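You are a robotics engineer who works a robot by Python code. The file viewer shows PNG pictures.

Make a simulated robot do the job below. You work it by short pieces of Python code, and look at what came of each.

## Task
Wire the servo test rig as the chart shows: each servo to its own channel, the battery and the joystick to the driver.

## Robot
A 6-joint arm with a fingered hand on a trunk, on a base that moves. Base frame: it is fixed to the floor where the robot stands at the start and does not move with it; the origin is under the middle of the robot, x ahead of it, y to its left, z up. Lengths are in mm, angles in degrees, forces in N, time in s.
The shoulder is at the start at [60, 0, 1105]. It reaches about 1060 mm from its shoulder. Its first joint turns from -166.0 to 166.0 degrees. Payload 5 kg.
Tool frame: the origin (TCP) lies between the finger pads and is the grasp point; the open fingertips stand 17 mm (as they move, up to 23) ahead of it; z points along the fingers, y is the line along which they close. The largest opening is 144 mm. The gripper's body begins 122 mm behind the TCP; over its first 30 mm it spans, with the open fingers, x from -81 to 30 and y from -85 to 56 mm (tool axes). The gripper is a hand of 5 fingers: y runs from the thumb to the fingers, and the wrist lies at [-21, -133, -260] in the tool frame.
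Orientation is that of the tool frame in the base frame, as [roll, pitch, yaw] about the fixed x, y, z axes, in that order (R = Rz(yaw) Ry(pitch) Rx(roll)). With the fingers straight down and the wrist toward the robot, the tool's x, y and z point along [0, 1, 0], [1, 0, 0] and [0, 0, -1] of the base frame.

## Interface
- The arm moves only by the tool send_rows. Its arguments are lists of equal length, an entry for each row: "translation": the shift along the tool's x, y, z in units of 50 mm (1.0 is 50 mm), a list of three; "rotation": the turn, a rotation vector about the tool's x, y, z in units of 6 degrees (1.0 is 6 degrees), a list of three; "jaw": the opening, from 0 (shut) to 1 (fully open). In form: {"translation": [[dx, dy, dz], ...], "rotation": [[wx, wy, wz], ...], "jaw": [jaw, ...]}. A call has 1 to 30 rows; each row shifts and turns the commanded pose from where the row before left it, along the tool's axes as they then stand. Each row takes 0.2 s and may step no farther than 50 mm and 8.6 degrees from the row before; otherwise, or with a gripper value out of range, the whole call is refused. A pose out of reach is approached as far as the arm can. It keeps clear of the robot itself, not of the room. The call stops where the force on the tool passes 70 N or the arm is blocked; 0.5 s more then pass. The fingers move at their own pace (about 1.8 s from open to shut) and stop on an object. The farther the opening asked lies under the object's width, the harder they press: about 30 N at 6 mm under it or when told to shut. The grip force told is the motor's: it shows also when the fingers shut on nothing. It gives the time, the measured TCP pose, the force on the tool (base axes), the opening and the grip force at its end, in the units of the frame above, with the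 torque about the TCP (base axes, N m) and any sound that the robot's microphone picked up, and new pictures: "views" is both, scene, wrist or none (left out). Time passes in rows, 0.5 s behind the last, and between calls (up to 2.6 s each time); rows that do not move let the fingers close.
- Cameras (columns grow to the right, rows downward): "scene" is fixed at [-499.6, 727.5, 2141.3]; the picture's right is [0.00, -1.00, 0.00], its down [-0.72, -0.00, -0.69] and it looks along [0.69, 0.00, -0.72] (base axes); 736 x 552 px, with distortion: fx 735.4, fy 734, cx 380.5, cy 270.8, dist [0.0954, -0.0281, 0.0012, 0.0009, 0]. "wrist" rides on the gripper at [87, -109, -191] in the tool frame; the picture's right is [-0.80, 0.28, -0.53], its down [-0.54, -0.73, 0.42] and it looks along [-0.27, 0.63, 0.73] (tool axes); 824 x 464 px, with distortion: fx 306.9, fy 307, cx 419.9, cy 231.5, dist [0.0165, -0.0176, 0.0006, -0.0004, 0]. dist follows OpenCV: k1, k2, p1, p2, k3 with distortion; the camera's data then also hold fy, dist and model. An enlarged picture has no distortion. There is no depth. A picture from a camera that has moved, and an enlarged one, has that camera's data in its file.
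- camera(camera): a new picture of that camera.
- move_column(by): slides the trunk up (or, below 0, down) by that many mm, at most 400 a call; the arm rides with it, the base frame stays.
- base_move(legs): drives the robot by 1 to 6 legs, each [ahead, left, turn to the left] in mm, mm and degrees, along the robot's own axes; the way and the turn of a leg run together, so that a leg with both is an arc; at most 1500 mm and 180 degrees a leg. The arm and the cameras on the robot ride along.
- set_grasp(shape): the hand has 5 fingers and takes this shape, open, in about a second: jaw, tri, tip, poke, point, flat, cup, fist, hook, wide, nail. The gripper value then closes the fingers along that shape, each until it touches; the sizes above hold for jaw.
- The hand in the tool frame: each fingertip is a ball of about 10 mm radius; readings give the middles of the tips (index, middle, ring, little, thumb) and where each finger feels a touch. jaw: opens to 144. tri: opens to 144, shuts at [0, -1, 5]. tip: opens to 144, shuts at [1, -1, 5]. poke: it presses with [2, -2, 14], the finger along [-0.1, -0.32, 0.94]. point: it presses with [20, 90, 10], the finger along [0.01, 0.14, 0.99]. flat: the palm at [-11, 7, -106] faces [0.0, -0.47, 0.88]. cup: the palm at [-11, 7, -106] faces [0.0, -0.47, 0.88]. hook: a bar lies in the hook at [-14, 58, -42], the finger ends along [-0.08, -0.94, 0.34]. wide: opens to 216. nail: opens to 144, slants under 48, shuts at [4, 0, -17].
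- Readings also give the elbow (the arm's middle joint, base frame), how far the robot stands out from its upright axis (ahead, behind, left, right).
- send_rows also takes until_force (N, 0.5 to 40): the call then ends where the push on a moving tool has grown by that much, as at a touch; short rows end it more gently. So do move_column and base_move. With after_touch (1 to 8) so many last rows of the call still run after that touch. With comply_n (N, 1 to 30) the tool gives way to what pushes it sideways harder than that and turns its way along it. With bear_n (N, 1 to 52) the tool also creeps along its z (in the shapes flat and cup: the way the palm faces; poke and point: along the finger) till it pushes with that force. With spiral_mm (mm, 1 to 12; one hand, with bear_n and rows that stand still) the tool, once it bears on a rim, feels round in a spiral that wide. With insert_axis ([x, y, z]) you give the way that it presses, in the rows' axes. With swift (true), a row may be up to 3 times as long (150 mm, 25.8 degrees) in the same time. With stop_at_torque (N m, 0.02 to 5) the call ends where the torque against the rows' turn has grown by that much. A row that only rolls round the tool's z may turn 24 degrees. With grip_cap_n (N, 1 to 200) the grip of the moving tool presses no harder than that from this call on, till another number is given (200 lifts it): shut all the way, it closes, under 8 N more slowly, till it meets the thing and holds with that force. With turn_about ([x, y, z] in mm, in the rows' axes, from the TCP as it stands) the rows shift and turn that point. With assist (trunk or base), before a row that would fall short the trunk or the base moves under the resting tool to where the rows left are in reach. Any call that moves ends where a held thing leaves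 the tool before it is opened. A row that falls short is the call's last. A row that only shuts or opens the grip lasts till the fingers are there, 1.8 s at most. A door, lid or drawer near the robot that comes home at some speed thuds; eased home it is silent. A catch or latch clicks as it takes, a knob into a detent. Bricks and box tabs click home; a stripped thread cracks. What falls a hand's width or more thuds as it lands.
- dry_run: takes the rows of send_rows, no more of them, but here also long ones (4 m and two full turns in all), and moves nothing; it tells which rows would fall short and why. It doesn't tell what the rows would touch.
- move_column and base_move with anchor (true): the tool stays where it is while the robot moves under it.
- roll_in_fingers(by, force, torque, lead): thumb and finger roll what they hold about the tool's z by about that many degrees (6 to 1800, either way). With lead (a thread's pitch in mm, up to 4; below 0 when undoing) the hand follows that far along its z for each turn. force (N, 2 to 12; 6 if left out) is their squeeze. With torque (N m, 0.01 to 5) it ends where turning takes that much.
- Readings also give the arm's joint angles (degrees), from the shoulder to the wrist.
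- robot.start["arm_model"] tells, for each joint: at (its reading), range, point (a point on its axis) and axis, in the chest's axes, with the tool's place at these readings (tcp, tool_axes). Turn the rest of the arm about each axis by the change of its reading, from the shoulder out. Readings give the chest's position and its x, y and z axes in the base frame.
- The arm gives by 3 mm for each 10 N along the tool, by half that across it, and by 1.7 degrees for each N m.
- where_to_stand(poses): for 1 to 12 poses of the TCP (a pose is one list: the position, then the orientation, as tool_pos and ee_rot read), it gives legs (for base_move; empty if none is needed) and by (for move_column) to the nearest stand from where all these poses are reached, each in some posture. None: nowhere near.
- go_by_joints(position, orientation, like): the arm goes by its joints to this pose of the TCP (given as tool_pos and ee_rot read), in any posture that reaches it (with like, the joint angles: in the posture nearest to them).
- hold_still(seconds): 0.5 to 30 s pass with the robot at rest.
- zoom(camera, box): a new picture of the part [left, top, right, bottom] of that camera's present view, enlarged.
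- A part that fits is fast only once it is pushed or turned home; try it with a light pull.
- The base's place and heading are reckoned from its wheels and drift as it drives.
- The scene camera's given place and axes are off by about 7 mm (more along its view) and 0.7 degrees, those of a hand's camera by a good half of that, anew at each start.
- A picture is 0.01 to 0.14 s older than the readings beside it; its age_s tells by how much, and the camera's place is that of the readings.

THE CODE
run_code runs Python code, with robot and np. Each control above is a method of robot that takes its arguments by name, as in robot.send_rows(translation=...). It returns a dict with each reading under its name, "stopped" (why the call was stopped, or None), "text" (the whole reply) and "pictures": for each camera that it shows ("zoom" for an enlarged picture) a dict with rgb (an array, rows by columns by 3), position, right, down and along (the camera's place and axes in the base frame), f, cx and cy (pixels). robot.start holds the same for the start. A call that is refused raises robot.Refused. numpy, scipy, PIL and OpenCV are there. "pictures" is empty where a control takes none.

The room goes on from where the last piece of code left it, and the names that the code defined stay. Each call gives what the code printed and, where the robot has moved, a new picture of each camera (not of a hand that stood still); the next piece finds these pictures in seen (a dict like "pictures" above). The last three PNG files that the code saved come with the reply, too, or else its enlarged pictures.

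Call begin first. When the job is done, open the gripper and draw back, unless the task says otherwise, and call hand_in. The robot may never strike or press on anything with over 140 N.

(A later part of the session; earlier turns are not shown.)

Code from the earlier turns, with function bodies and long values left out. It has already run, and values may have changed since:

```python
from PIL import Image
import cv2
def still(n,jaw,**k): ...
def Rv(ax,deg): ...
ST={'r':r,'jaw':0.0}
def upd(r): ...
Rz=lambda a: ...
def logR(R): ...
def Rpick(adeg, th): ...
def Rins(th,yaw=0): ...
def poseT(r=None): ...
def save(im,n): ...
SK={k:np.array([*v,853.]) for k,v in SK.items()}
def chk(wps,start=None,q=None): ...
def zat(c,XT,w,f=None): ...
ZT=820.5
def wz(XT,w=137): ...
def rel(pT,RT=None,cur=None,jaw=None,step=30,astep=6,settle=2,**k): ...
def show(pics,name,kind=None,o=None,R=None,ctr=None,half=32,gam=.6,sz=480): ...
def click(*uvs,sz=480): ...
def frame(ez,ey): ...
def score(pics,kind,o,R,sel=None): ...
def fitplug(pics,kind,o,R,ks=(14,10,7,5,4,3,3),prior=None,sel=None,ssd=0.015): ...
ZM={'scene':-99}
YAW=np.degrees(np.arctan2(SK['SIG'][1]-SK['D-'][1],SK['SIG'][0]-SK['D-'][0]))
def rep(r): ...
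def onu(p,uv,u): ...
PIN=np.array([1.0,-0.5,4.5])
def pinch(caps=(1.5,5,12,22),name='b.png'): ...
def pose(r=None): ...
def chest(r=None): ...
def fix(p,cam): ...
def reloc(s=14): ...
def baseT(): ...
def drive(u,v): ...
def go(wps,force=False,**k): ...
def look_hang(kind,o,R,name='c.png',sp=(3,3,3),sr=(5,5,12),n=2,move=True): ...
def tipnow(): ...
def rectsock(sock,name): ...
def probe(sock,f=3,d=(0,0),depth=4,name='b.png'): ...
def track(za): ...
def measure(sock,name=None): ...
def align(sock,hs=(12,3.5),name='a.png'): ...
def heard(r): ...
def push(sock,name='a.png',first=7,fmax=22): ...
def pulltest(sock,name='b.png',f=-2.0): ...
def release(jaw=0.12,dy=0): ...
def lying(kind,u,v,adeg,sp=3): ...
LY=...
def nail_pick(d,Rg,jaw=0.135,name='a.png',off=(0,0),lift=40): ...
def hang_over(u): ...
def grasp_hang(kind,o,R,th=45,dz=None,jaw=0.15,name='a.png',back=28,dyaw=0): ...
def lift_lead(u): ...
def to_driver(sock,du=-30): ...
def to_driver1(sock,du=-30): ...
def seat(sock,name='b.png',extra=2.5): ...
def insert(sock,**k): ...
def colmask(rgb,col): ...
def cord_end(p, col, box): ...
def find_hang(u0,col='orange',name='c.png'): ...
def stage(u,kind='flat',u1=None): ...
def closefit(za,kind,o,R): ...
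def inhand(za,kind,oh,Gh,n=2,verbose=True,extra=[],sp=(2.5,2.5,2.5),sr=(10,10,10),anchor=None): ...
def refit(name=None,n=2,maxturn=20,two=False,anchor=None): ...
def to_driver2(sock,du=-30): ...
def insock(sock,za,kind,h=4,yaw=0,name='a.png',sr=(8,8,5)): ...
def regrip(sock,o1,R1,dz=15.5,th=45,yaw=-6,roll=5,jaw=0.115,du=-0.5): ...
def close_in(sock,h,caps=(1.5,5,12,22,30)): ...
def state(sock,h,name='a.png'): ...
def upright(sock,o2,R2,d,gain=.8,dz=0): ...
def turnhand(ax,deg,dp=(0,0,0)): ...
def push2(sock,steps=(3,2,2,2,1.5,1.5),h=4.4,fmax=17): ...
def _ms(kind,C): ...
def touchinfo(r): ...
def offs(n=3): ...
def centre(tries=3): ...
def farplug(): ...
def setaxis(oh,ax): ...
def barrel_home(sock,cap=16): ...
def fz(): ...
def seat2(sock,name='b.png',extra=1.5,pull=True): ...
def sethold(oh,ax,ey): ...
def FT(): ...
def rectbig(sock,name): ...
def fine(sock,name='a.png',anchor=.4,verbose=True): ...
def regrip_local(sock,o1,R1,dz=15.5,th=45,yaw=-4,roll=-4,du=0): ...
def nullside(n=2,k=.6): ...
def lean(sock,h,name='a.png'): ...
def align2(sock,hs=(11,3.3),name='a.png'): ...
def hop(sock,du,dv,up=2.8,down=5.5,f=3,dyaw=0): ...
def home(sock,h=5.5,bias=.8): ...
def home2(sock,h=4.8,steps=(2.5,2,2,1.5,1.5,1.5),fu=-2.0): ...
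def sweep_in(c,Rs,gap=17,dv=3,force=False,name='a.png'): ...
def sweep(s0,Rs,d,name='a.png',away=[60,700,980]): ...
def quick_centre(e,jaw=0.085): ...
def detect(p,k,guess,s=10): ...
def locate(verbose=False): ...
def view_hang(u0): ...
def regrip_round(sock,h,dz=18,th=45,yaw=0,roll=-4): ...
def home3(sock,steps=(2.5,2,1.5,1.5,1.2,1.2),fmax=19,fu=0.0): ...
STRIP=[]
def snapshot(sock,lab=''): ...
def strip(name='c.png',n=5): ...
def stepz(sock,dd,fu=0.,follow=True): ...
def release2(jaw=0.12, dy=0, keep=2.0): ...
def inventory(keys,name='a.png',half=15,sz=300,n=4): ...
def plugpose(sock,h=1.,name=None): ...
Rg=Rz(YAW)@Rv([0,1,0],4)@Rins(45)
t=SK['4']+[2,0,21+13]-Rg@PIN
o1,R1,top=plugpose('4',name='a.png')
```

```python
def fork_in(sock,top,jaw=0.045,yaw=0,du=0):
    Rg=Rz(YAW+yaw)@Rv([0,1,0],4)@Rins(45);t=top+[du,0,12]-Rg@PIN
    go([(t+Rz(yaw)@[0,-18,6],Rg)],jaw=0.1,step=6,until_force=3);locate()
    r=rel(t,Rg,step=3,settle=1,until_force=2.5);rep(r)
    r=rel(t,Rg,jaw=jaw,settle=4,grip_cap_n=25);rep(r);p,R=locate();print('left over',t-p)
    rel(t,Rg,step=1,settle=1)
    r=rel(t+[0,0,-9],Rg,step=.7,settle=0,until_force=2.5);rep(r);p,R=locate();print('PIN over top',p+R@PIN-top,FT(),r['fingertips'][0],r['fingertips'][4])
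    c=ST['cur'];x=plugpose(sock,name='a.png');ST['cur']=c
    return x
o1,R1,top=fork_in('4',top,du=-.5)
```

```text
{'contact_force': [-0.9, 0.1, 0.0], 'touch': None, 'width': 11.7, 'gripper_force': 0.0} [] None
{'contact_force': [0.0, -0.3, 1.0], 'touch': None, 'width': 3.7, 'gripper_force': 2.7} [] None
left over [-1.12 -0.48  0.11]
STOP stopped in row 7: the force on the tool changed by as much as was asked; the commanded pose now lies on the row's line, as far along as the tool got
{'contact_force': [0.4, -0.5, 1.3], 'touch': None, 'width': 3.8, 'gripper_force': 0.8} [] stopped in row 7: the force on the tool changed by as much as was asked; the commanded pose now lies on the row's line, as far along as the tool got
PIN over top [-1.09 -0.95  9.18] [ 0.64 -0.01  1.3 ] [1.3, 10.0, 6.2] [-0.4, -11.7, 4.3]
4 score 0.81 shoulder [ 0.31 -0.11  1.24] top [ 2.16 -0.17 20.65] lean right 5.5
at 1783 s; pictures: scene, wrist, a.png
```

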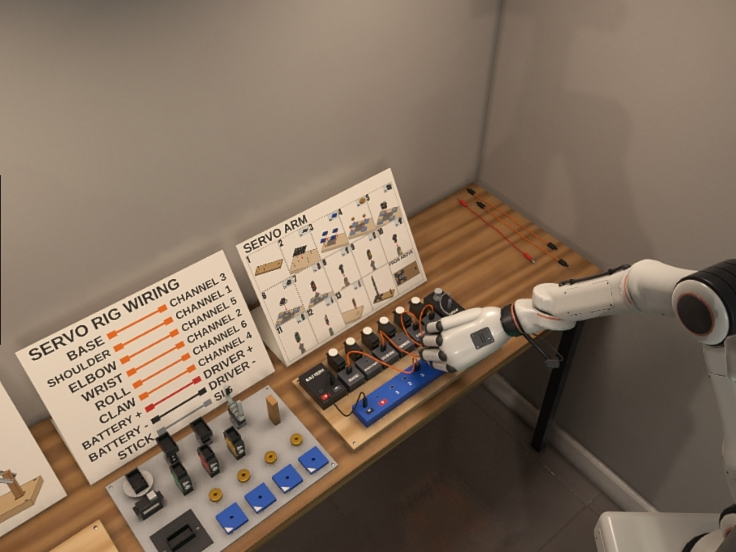

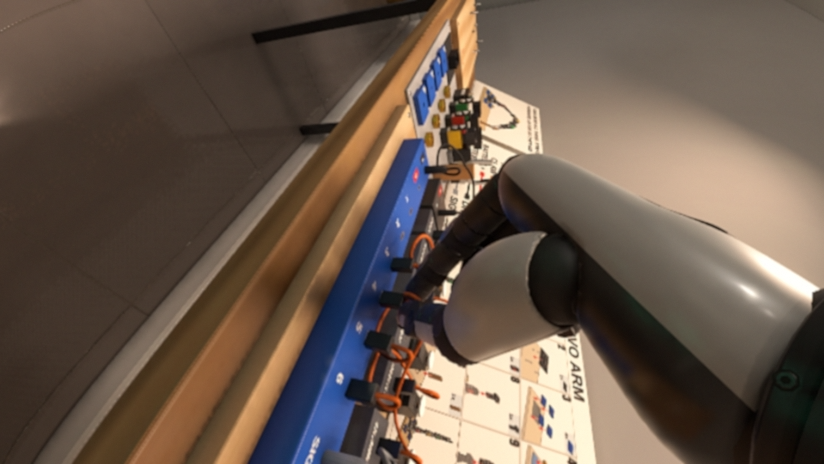

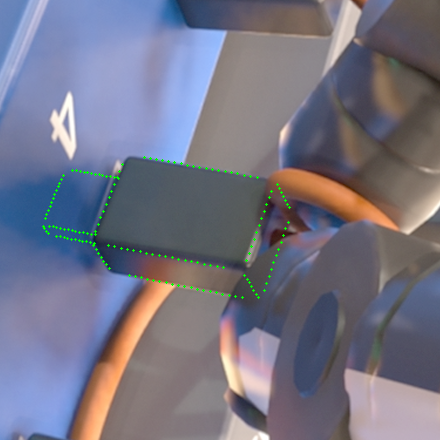

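```python
def pstep(sock,du,dd,dv=None):
    p,R=ST['cur'];F=FT();dv=float(np.clip(F[1]*.3,-.6,.6)) if dv is None else dv
    r=rel(p+[du,dv,-dd],R,step=.7,settle=3,until_force=8);hd=heard(r)
    if not ST.get('cur'): ST['cur']=poseT()
    c=ST['cur'];p,R=locate();print('F',FT(),'PIN',p+R@PIN-SK[sock],'w',r['width'],r['gripper_force'],'idx',r['fingertips'][0],'th',r['fingertips'][4],hd)
    x=plugpose(sock,name='a.png');ST['cur']=c
    show([wz(SK[sock]+[0,0,10],137)],'c.png',ctr=SK[sock]+[0,0,12],half=20,sz=300);im=np.ascontiguousarray(np.rot90(np.array(Image.open('c.png'))))
    cv2.putText(im,'%.1f N'%FT()[2],(4,18),cv2.FONT_HERSHEY_SIMPLEX,.55,(255,255,0),1);STRIP.append(im)
    return x
for du,dd in ((-.8,2),(-.8,1.8),(-.6,1.5),(-.4,1.2)):
    o1,R1,top=pstep('4',du,dd)
    if FT()[2]>11 or abs(FT()[0])>5: break
strip(n=4)
```

```text
F [-0.37  0.3   3.9 ] PIN [ 1.78 -1.32 29.29] w 3.8 0.7 idx [1.3, 10.0, 6.2] th [-0.4, -11.7, 4.3] []
4 score 0.80 shoulder [-0.27  0.27  0.8 ] top [ 1.29  0.61 20.23] lean right 4.6
F [-0.81 -0.19  5.89] PIN [ 0.43 -0.65 28.42] w 3.9 0.1 idx [1.3, 11.6, 5.6] th [-0.4, -11.7, 4.3] []
4 score 0.82 shoulder [ 0.07 -0.08  0.88] top [-0.63  1.   20.34] lean right -2.1
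F [-0.74 -0.26  7.12] PIN [-0.59 -0.6  27.2 ] w 4.2 0.8 idx [1.3, 11.6, 5.6] th [-0.4, -11.7, 4.3] []
4 score 0.79 shoulder [-0.38 -0.01  0.84] top [-1.45 -0.2  20.31] lean right -3.2
F [-0.25 -0.61  9.3 ] PIN [-1.04 -0.7  27.22] w 4.3 0.4 idx [1.3, 11.6, 5.6] th [-0.4, -11.7, 4.3] []
4 score 0.79 shoulder [-0.13  0.04  0.78] top [-1.63 -0.53 20.21] lean right -4.4
at 1790 s; pictures: scene, wrist, a.png, c.png
```

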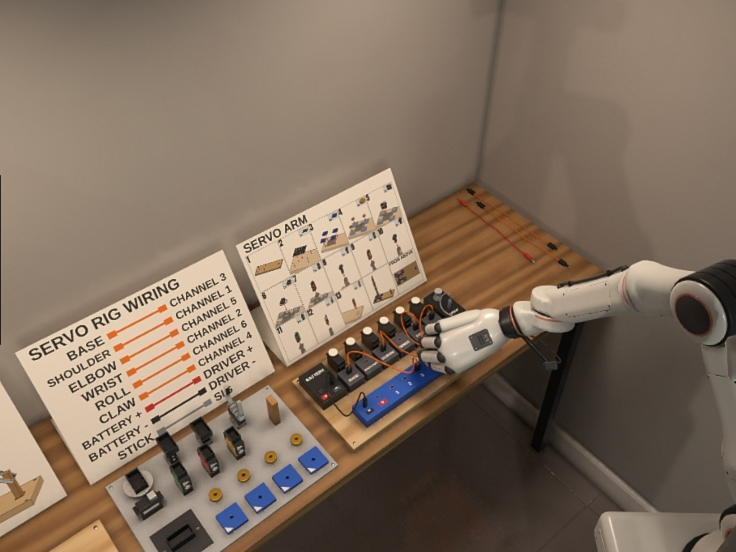

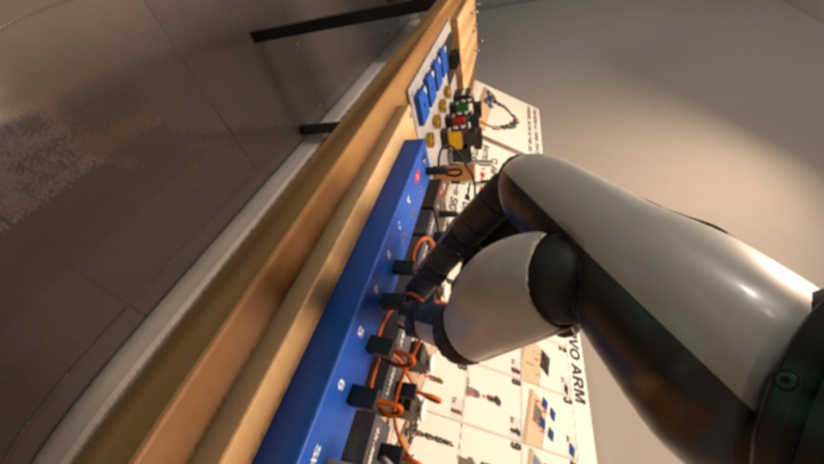

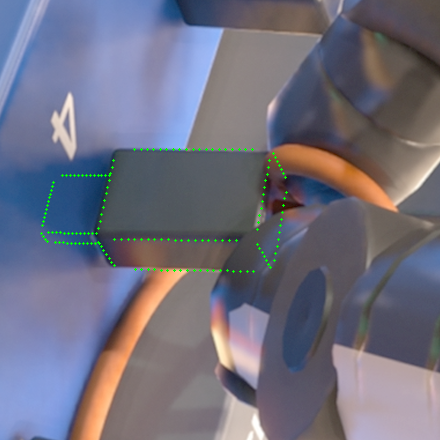

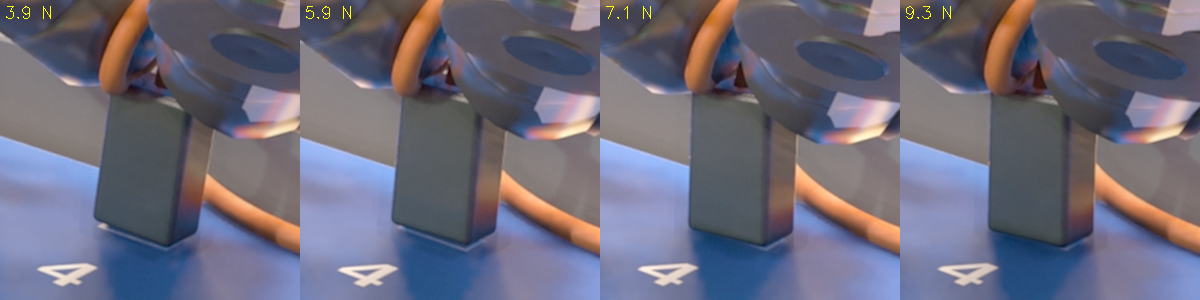

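```python
for i in range(4):
    du=float(np.clip(-.6*(top[0]-SK['4'][0]),-.8,.9));dd=1.0 if FT()[2]<12 else 0.1
    o1,R1,top=pstep('4',du,dd)
    if abs(FT()[0])>5 or FT()[2]>15: break
strip(n=4)
```

```text
F [-0.9  -0.23 10.69] PIN [ 0.   -0.95 26.67] w 4.3 0.4 idx [1.3, 11.6, 5.6] th [-0.4, -11.7, 4.3] []
4 score 0.82 shoulder [-0.7  -0.54  0.13] top [-0.68  0.67 19.6 ] lean right 0.1
F [-1.18 -0.17 11.64] PIN [ 0.82 -0.73 26.18] w 4.3 0.3 idx [1.3, 11.6, 5.6] th [-0.4, -11.7, 4.3] []
4 score 0.80 shoulder [-0.16 -0.1  -0.2 ] top [-0.3   0.54 19.28] lean right -0.4
F [-1.11 -0.17 12.53] PIN [ 1.04 -1.31 25.53] w 4.3 0.5 idx [2.6, 12.4, 6.3] th [-0.5, -11.8, 4.1] []
4 score 0.81 shoulder [-0.03 -0.22 -0.18] top [-0.1   0.08 19.32] lean right -0.2
F [-1.12 -0.83 12.59] PIN [ 0.66 -1.2  25.31] w 4.5 0.8 idx [2.6, 12.4, 6.3] th [-0.5, -11.8, 4.1] []
4 score 0.80 shoulder [-0.04 -0.09 -0.01] top [-0.07  0.08 19.49] lean right -0.1
at 1796 s; pictures: scene, wrist, a.png, c.png
```

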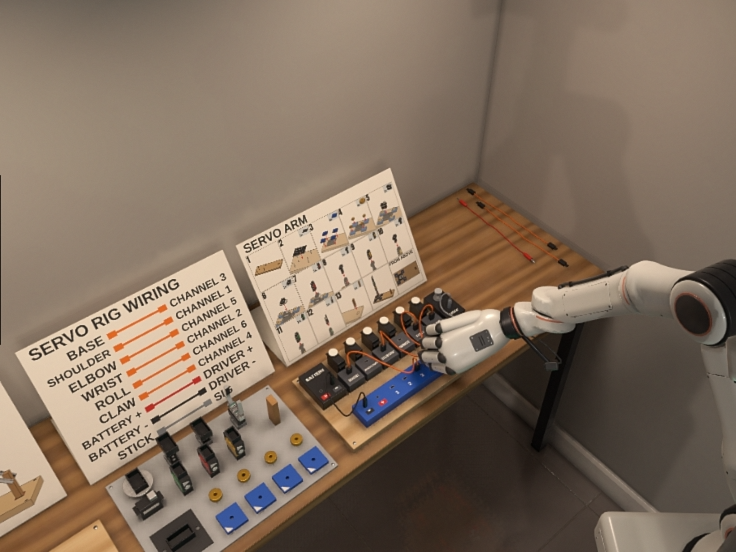

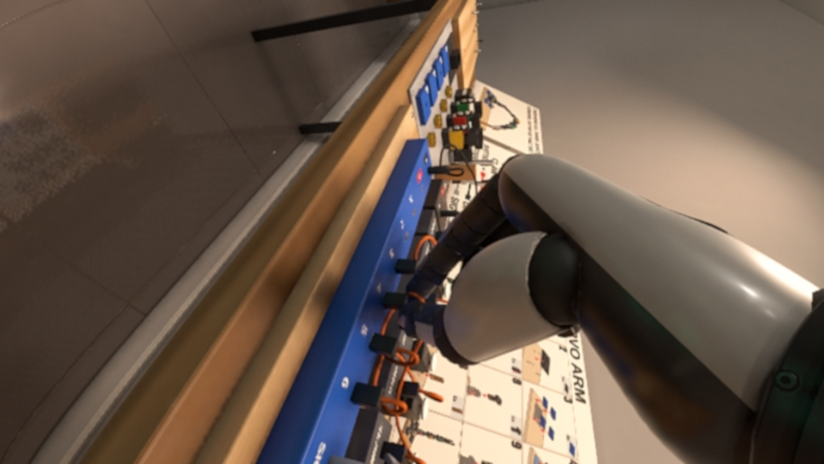

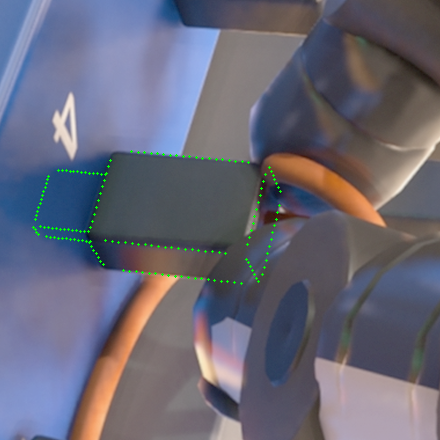

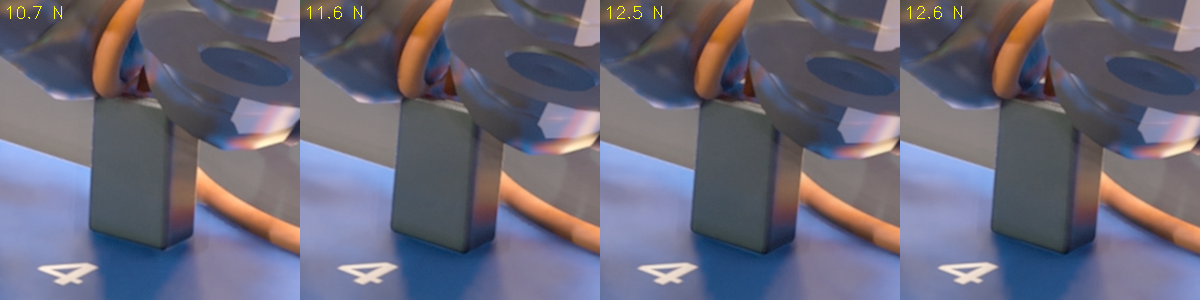

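```python
p,R=ST['cur'];r=rel(p+[0,0,9],R,step=1.2,settle=2);print(FT())
p,R=ST['cur'];r=rel(p+[0,0,2],R,jaw=0.11,step=1,settle=4);print(FT())
show([wz(SK['4']+[0,0,22],137)],'b.png',ctr=SK['4']+[0,0,22],half=28,sz=440)
p,R=ST['cur'];r=rel(p+[0,-16,10],R,step=2,settle=2,until_force=2);rep(r)
p,R=locate(True);c=ST['cur'];o1,R1,top=plugpose('4',name='a.png')
show([wz(top,260),zat('scene',top,100)],'c.png',ctr=top,half=55,sz=500)
```

```text
[-0.88 -0.04  1.11]
[-0.01  0.03 -0.32]
{'contact_force': [-0.6, -0.2, -0.3], 'touch': None, 'width': 15.8, 'gripper_force': 0.1} [] None
locate 15 [-162.91  744.8   909.63] reading [-163.61  745.01  908.6 ]
4 score 0.85 shoulder [0.03 0.34 0.58] top [ 0.65 -1.57 19.98] lean right 1.8
at 1803 s; pictures: scene, wrist, b.png, a.png, c.png
```

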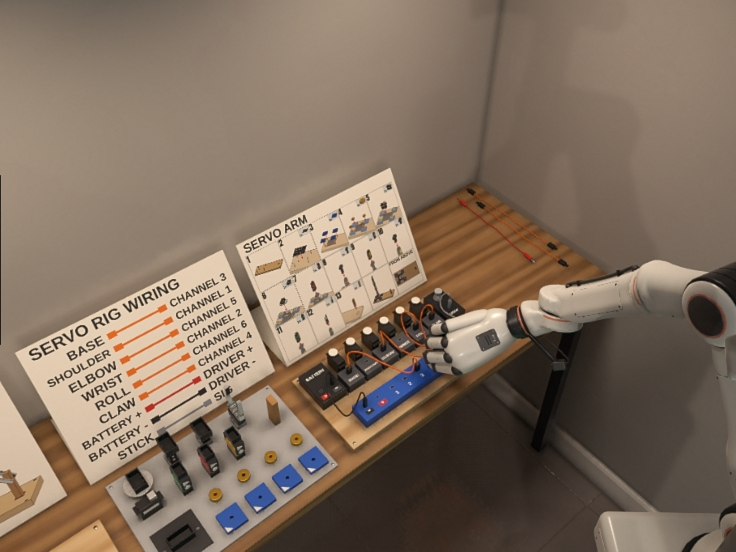

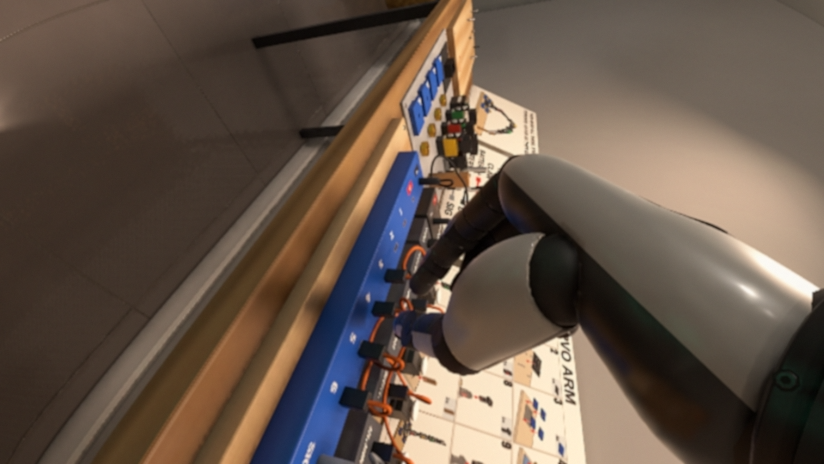

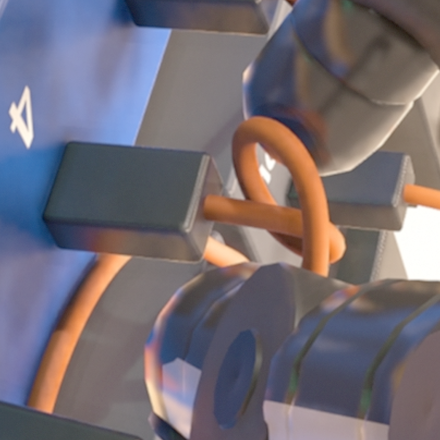

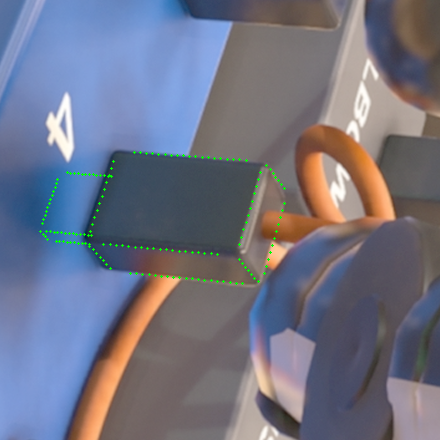

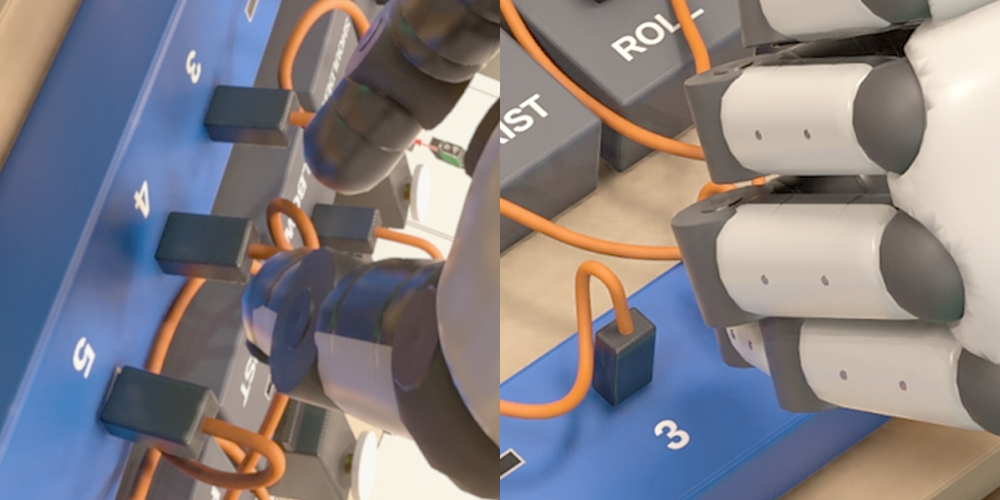

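```python
Rg=Rz(YAW)@Rv([0,1,0],4)@Rins(45)
t=SK['5']+[2,0,21+13]-Rg@PIN
p,R=ST['cur']
go([(p+[0,-18,12],Rg),(t+[0,-36,20],Rg)],jaw=0.1,step=8,astep=3,until_force=3);locate(True)
o1,R1,top=plugpose('5',name='b.png')
o1,R1,top=fork_in('5',top,du=-.3)
```

```text
locate 17 [-127.39  725.61  923.57] reading [-127.09  727.08  922.5 ]
5 score 0.80 shoulder [ 0.5  -0.22  1.25] top [ 2.72 -0.49 20.62] lean right 6.5
{'contact_force': [0.0, -0.4, -0.8], 'touch': None, 'width': 15.6, 'gripper_force': 0.0} [] None
{'contact_force': [0.9, -0.2, 0.1], 'touch': None, 'width': 6.5, 'gripper_force': 0.1} [] None
left over [-0.12  0.25 -0.47]
{'contact_force': [0.6, 1.3, 0.2], 'touch': [[2.8, 4.8, 7.1], None, None, None, [2.8, -5.8, 7.7]], 'width': 6.5, 'gripper_force': 0.1} [] None
PIN over top [-0.17 -0.18  2.74] [-0.62  1.29  0.2 ] [0.6, 12.8, 5.5] [-1.3, -14.7, 3.7]
5 score 0.82 shoulder [-0.18 -0.48  0.97] top [ 2.93 -0.27 20.22] lean right 9.1
at 1815 s; pictures: scene, wrist, b.png, a.png
```

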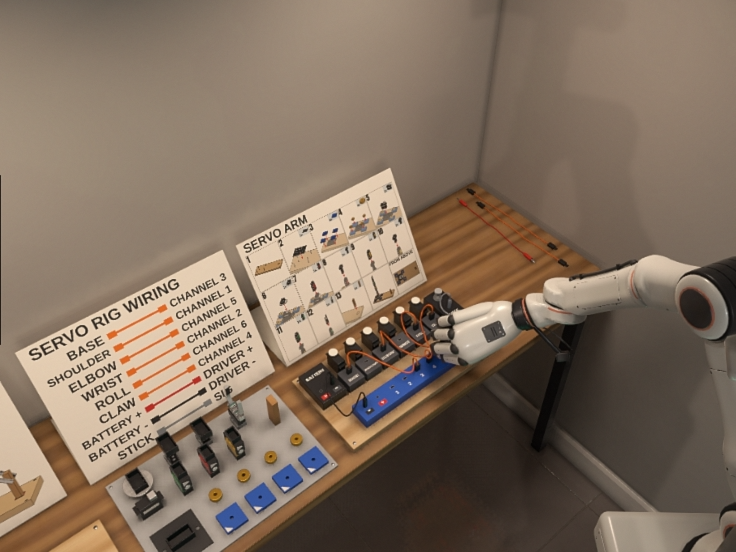

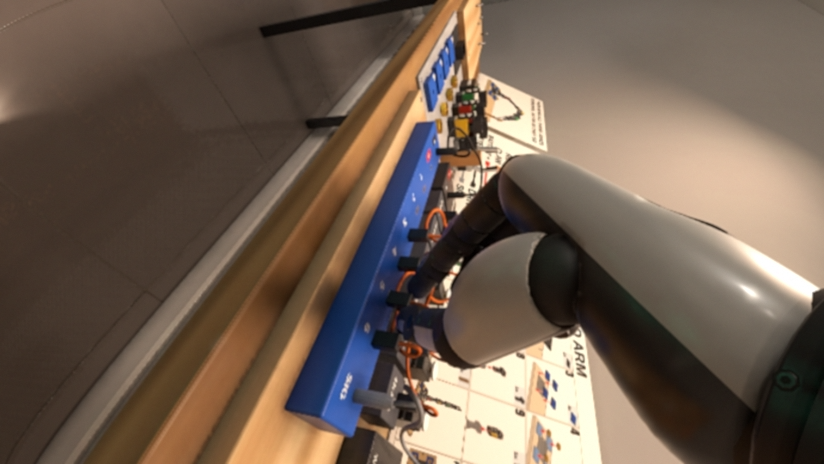

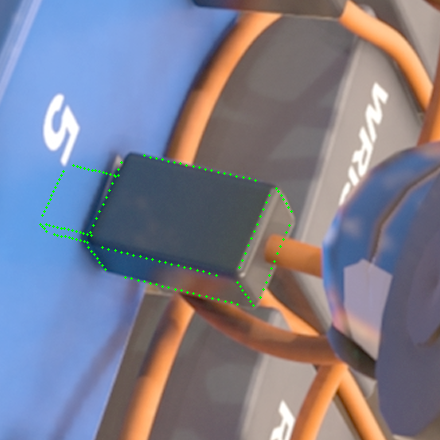

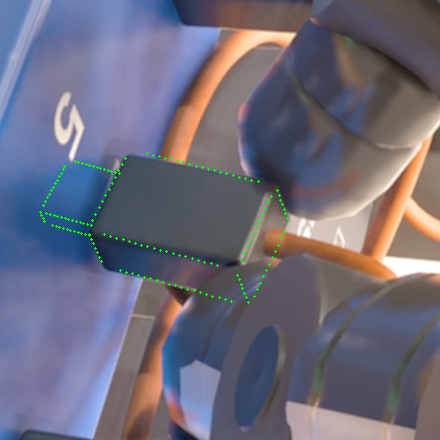

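```python
p,R=ST['cur'];rel(p+[0,0,7],R,step=1.5,settle=1)
p,R=ST['cur'];r=rel(p,R,jaw=0.018,settle=5);rep(r)
p,R=ST['cur'];r=rel(p+[-.3,0,-7],R,step=.7,settle=2,until_force=2.5);rep(r)
if not ST.get('cur'): locate()
for i in range(7):
    du=float(np.clip(-.4*(top[0]-SK['5'][0]),-.7,.7));dd=1.6 if FT()[2]<8 else (1.0 if FT()[2]<11 else 0.1)
    o1,R1,top=pstep('5',du,dd)
    if abs(FT()[0])>5 or FT()[2]>14 or (FT()[2]>10 and abs(top[0]-SK['5'][0])<.5): break
strip(n=4)
```

```text
{'contact_force': [-0.6, 0.3, 1.9], 'touch': [[8.1, 3.7, 12.2], None, None, None, None], 'width': 0.0, 'gripper_force': 15.4} [] None
STOP stopped in row 2: the force on the tool changed by as much as was asked; the commanded pose now lies on the row's line, as far along as the tool got
{'contact_force': [-1.6, 1.1, -2.3], 'touch': None, 'width': 0.0, 'gripper_force': 8.5} [] stopped in row 2: the force on the tool changed by as much as was asked; the commanded pose now lies on the row's line, as far along as the tool got
F [-1.72  0.19  1.35] PIN [ 2.27 -0.49 29.9 ] w 0.0 5.0 idx [1.8, 7.4, 7.1] th [-4.2, -5.5, 4.5] []
5 score 0.84 shoulder [0.65 0.51 1.1 ] top [ 3.08  2.36 20.36] lean right 7.1
F [-0.51  0.18  2.88] PIN [ 1.22 -0.17 29.57] w 0.0 5.1 idx [1.8, 7.4, 7.1] th [-4.2, -5.5, 4.5] []
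5 score 0.83 shoulder [0.52 0.55 1.09] top [ 3.03  1.09 20.42] lean right 7.4
F [-0.59 -0.14  4.85] PIN [ 0.98 -0.34 29.22] w 0.0 5.3 idx [1.8, 7.4, 7.1] th [-4.2, -5.5, 4.5] []
5 score 0.83 shoulder [0.53 0.41 1.25] top [ 2.34  2.03 20.6 ] lean right 5.3
F [-0.29 -0.55  7.09] PIN [-0.2   0.1  28.76] w 0.0 4.8 idx [1.8, 7.4, 7.1] th [-4.2, -5.5, 4.5] []
5 score 0.82 shoulder [0.29 0.43 0.16] top [ 0.55  3.81 19.36] lean right 0.8
F [-1.58 -0.47  8.74] PIN [-0.09 -0.57 27.78] w 0.0 4.2 idx [1.8, 7.4, 7.1] th [-4.3, -5.8, 3.6] []
5 score 0.83 shoulder [-0.08  0.18  0.33] top [ 2.22  1.56 19.64] lean right 6.8
F [-1.46 -0.65 10.1 ] PIN [-0.86 -0.51 27.2 ] w 0.0 5.3 idx [1.8, 7.4, 7.1] th [-4.3, -5.8, 3.6] []
5 score 0.81 shoulder [0.2  0.4  0.07] top [ 0.62  2.69 19.43] lean right 1.2
F [-1.78 -0.79 10.52] PIN [-1.45 -0.62 26.95] w 0.0 4.9 idx [1.8, 7.4, 7.1] th [-4.3, -5.8, 3.6] []
5 score 0.82 shoulder [ 0.24  0.43 -0.35] top [-0.37  3.16 18.95] lean right -1.8
at 1829 s; pictures: scene, wrist, a.png, c.png
```

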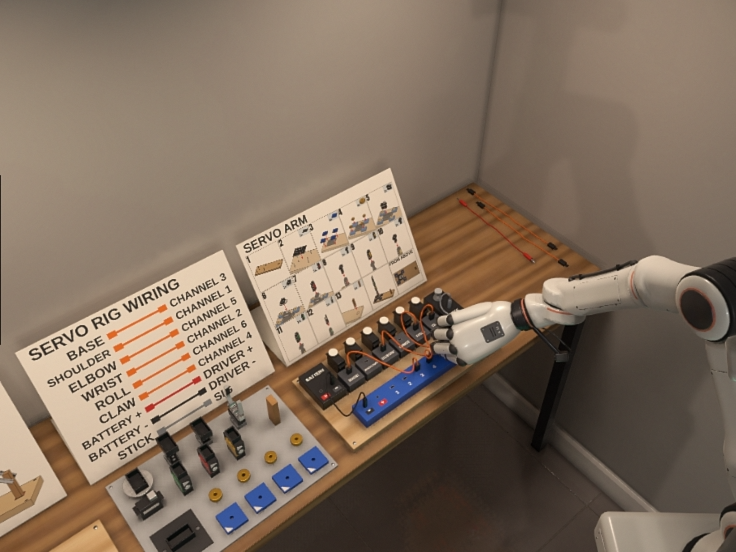

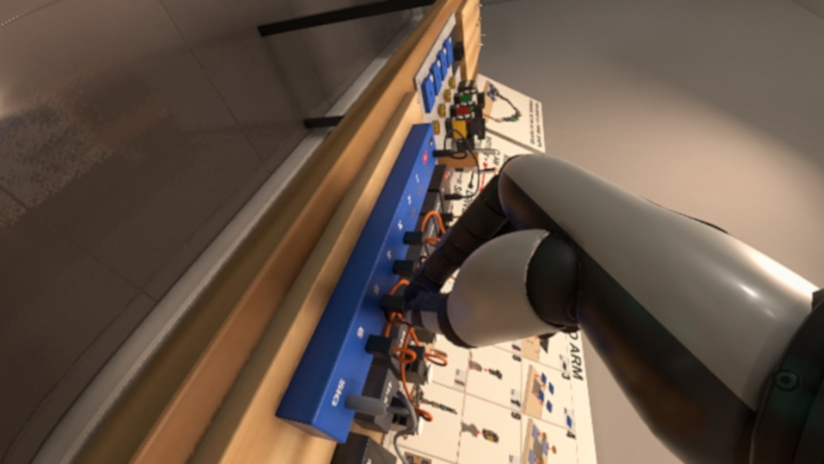

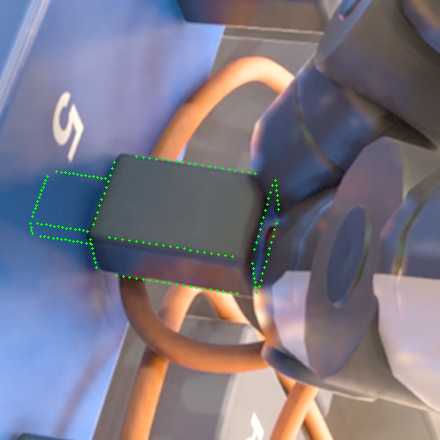

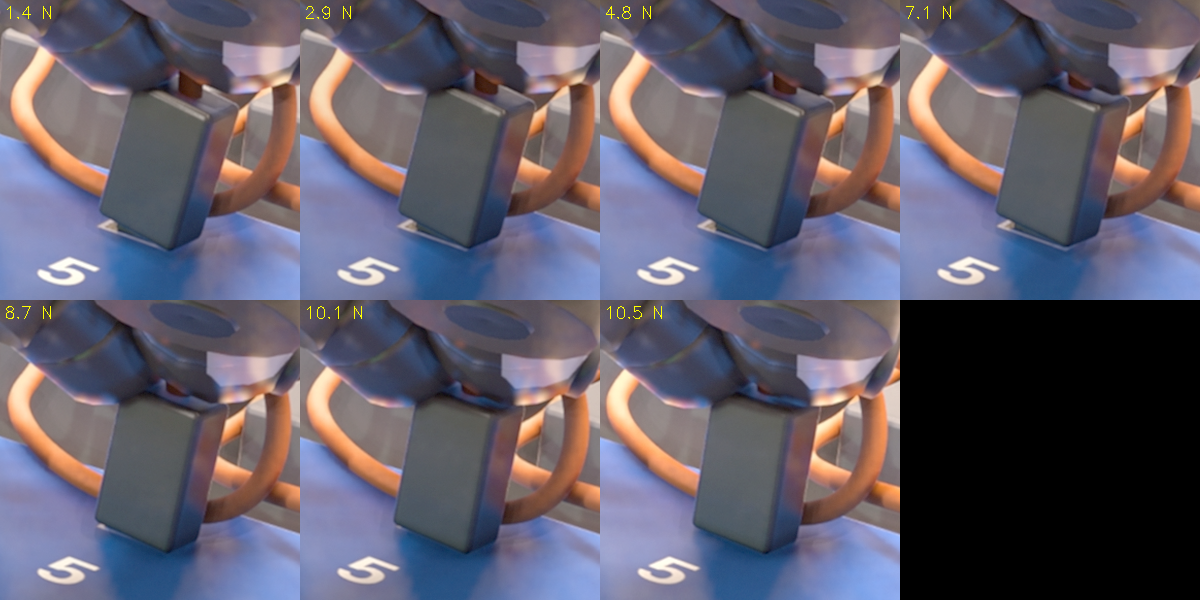

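```python
for i in range(6):
    f=FT()[2]
    if f<3.2: break
    p,R=ST['cur'];F=FT();rel(p+[0,float(np.clip(F[1]*.3,-.5,.5)),float(np.clip((f-2)*.4,.4,2.5))],R,step=.9,settle=3)
print(FT())
p,R=ST['cur'];r=rel(p,R,jaw=0.11,settle=5);rep(r)
r=rel(p+[0,-16,12],R,step=2,settle=1,until_force=2);rep(r)
if r['stopped']: raise RuntimeError('caught')
go([(p+[0,-40,40],R),([-120,715,975],Rins(52))],step=10,astep=3,until_force=3)
inventory(['3','4','5','6'],n=4,sz=300,half=17)
```

```text
[-0.87  0.28  1.88]
{'contact_force': [-0.5, 0.1, -0.1], 'touch': None, 'width': 15.6, 'gripper_force': 0.1} [] None
{'contact_force': [0.2, -0.3, 0.6], 'touch': None, 'width': 15.6, 'gripper_force': 0.0} [] None
at 1841 s; pictures: scene, wrist, a.png
```

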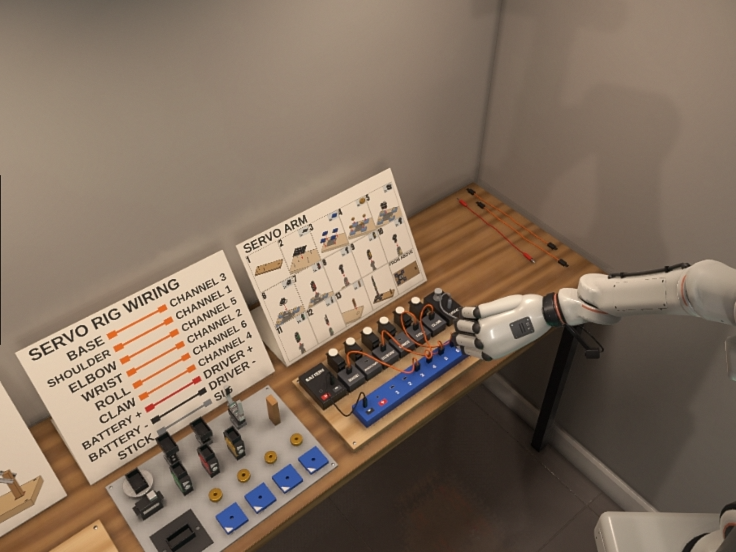

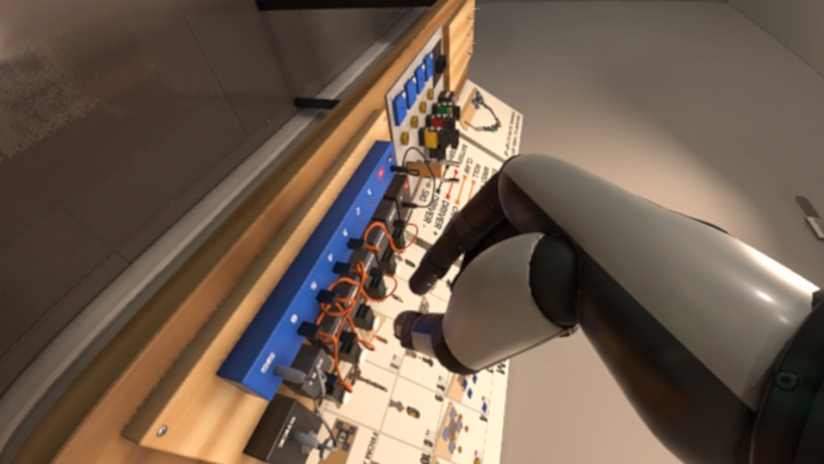

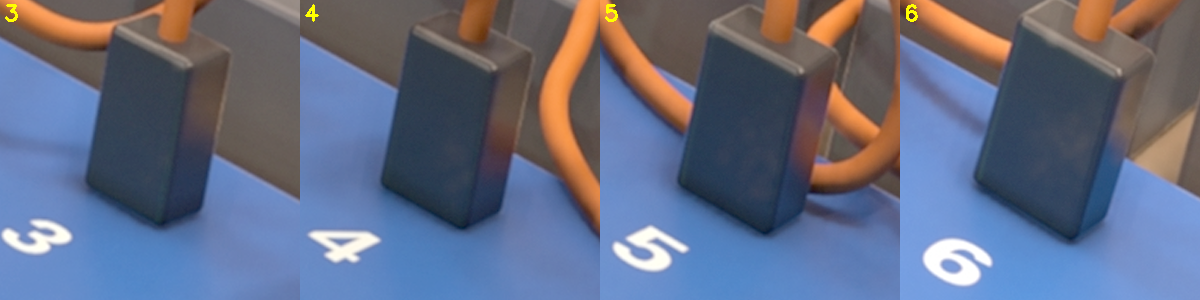

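```python
go([([-20,660,1020],Rins(20))],step=18,astep=4)
upd(robot.set_grasp(shape='poke'));upd(still(2,0.115));ST['jaw']=0.115;ST['cur']=None
drive(0,170);reloc()
print(LY.keys())
d=lying('barrel',280.8,874.7,-94,sp=3);LY['redN']=d
show([d['z']],'b.png','barrel',d['o'],d['R'],half=28,sz=400)
c=np.array([300,950,ZT]);show([zat('scene',c,200)],'a.png',ctr=c,half=170,sz=700)
```

```text
base [  7.22 167.47] None
19 offset [2.68 2.65] sd [0.47 0.4 ]
reloc [-2.85  2.25  0.13] inliers 18 of 19
dict_keys(['o1L', 'o3N', 'o4N', 'o5N', 'o6N', 'greyN', 'blackN', 'redN'])
barrel centre [281.16 874.7  825.13] dir -94.7 score 0.98 scale 1.001
at 1853 s; pictures: scene, wrist, b.png, a.png
```

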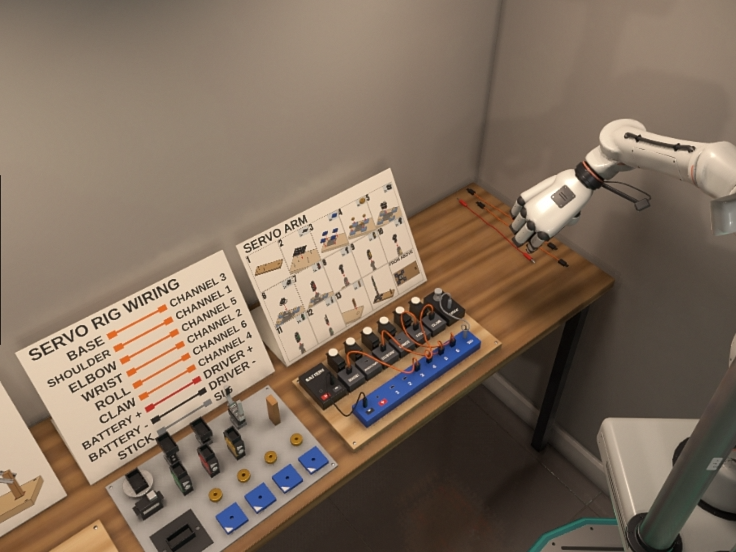

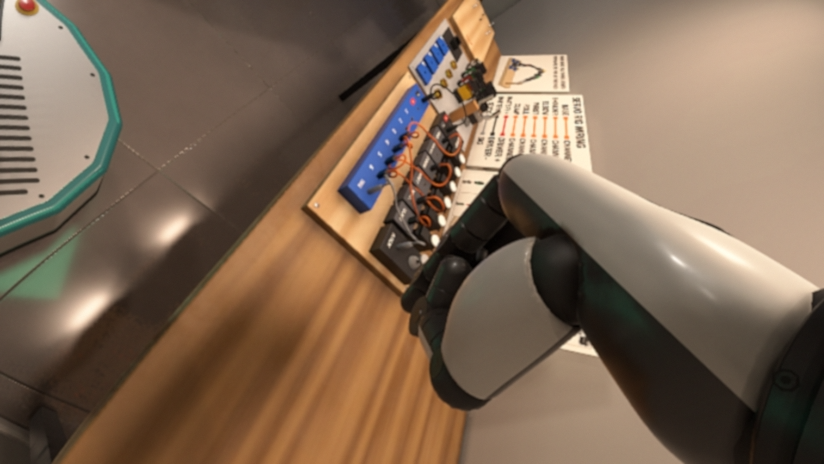

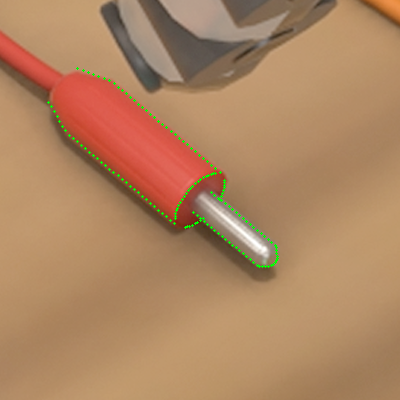

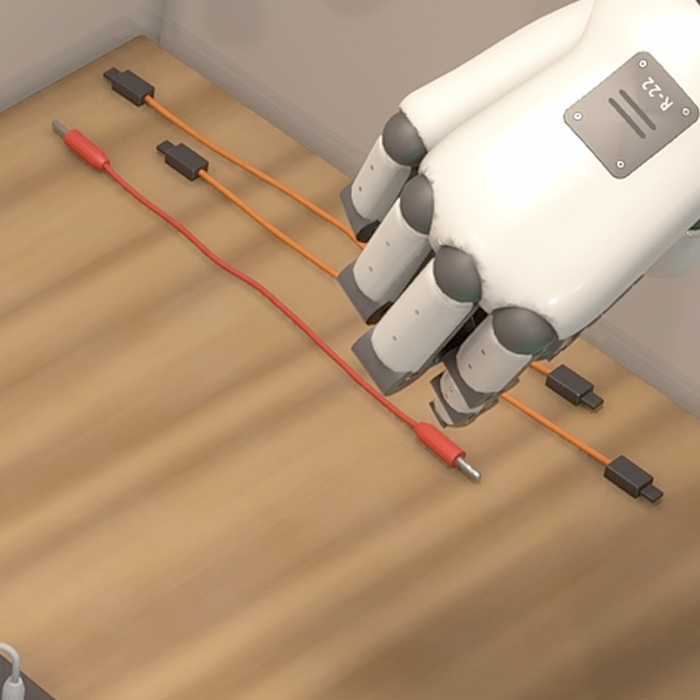

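```python
Rs=Rins(25,-60)
s0=sweep_in(LY['redN']['c'],Rs,name='b.png')
e=sweep(s0,Rs,(-80,8))
go([([130,690,940],Rins(20,-15))],step=20,astep=4)
c=np.array([230,920,ZT]);show([zat('scene',c,200)],'c.png',ctr=c,half=170,sz=700)
```

```text
locate 0 [288.74 866.37 916.72] reading [288.85 866.17 917.  ]
locate 0 [300.36 875.65 851.31] reading [301.16 875.79 851.7 ]
{'contact_force': [-1.0, 0.0, -0.9], 'touch': None, 'width': 0.0, 'gripper_force': 0.1} [] None
{'contact_force': [0.3, 0.2, 0.0], 'touch': None, 'width': 0.0, 'gripper_force': 0.2} [] None
at 1873 s; pictures: scene, wrist, b.png, a.png, c.png
```

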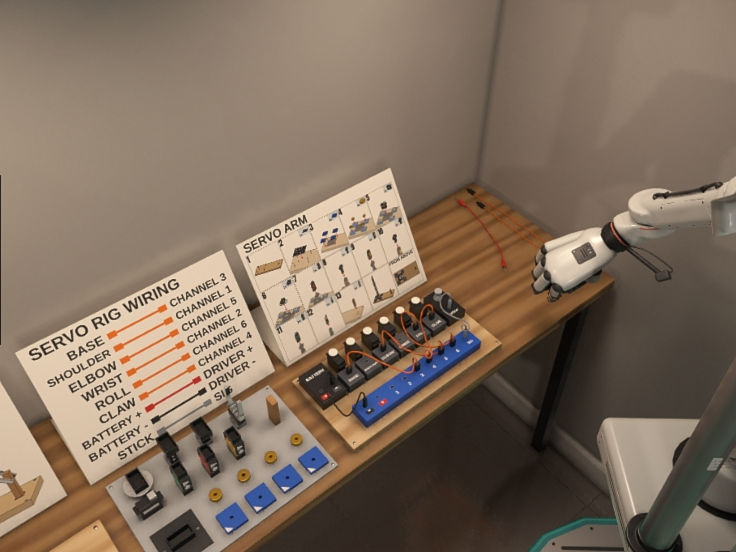

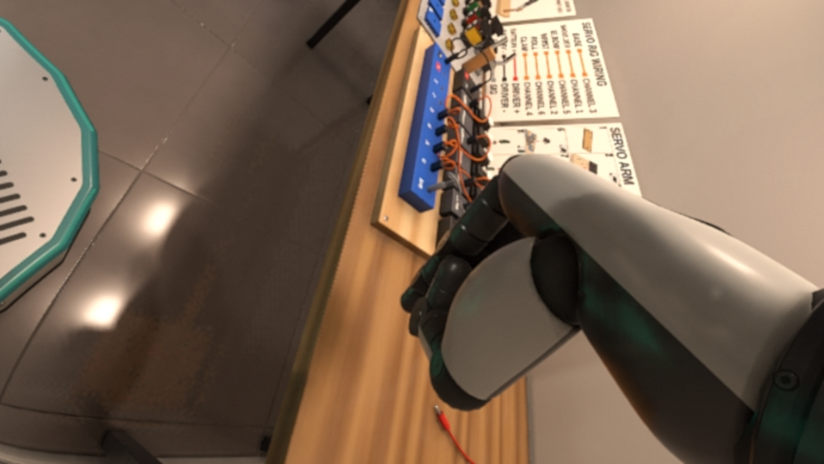

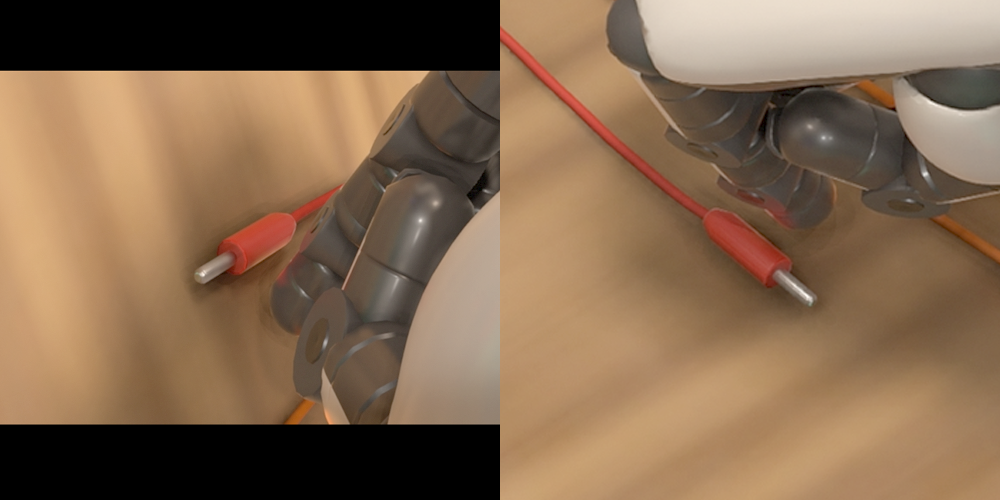

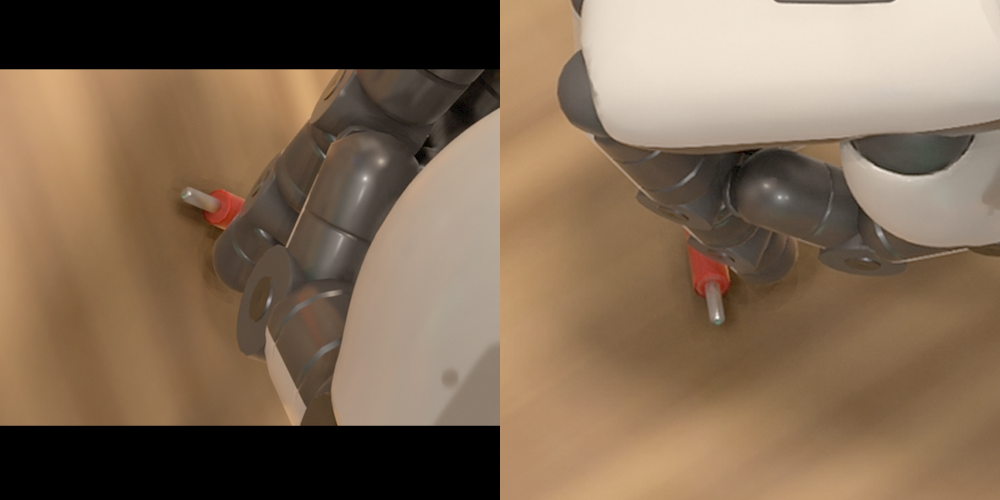

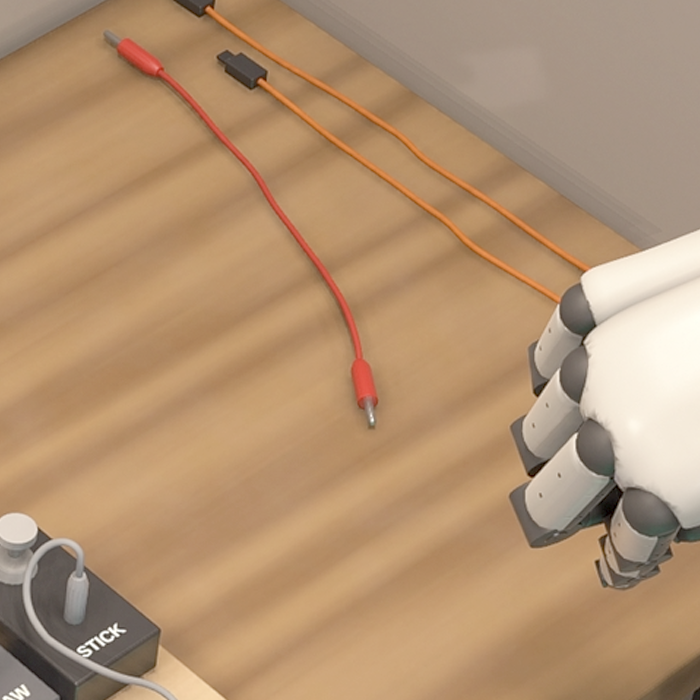

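```python
def onplane(ray,z):
    o,d=ray[0],ray[1];return o+d*(z-o[2])/d[2]
a=onplane(click((366,400),sz=700),ZT+4.65);b=onplane(click((361,360),sz=700),ZT+4.65);print(a,b)
dirn=np.degrees(np.arctan2(*(a-b)[[1,0]]));c=a+(b-a)/np.linalg.norm(b-a)*11;print(c,dirn)
d=lying('barrel',c[0],c[1],dirn,sp=4);LY['redN']=d
show([d['z']],'b.png','barrel',d['o'],d['R'],half=28,sz=400)
upd(robot.set_grasp(shape='nail'));upd(still(2,0.135));ST['jaw']=0.135
go([([140,760,950],Rins(5,-20))],step=20,astep=4)
print(chk([(np.r_[d['c'][:2],ZT+50],Rpick(d['a'],90))]))
```

```text
[207.49 888.78 825.15] [225.23 909.   825.15]
[214.74 897.05 825.15] -131.2631785029275
barrel centre [213.69 895.88 825.13] dir -127.5 score 0.99 scale 1.004
{'ok': True, 'margin': 46, 'jump': 5, 'err': np.float64(0.0), 'umax': 332, 'q6min': 71, 'q': array([ -14.,   53.,    0.,   65., -118.,  -71.,  101.])}
at 1878 s; pictures: scene, wrist, b.png
```

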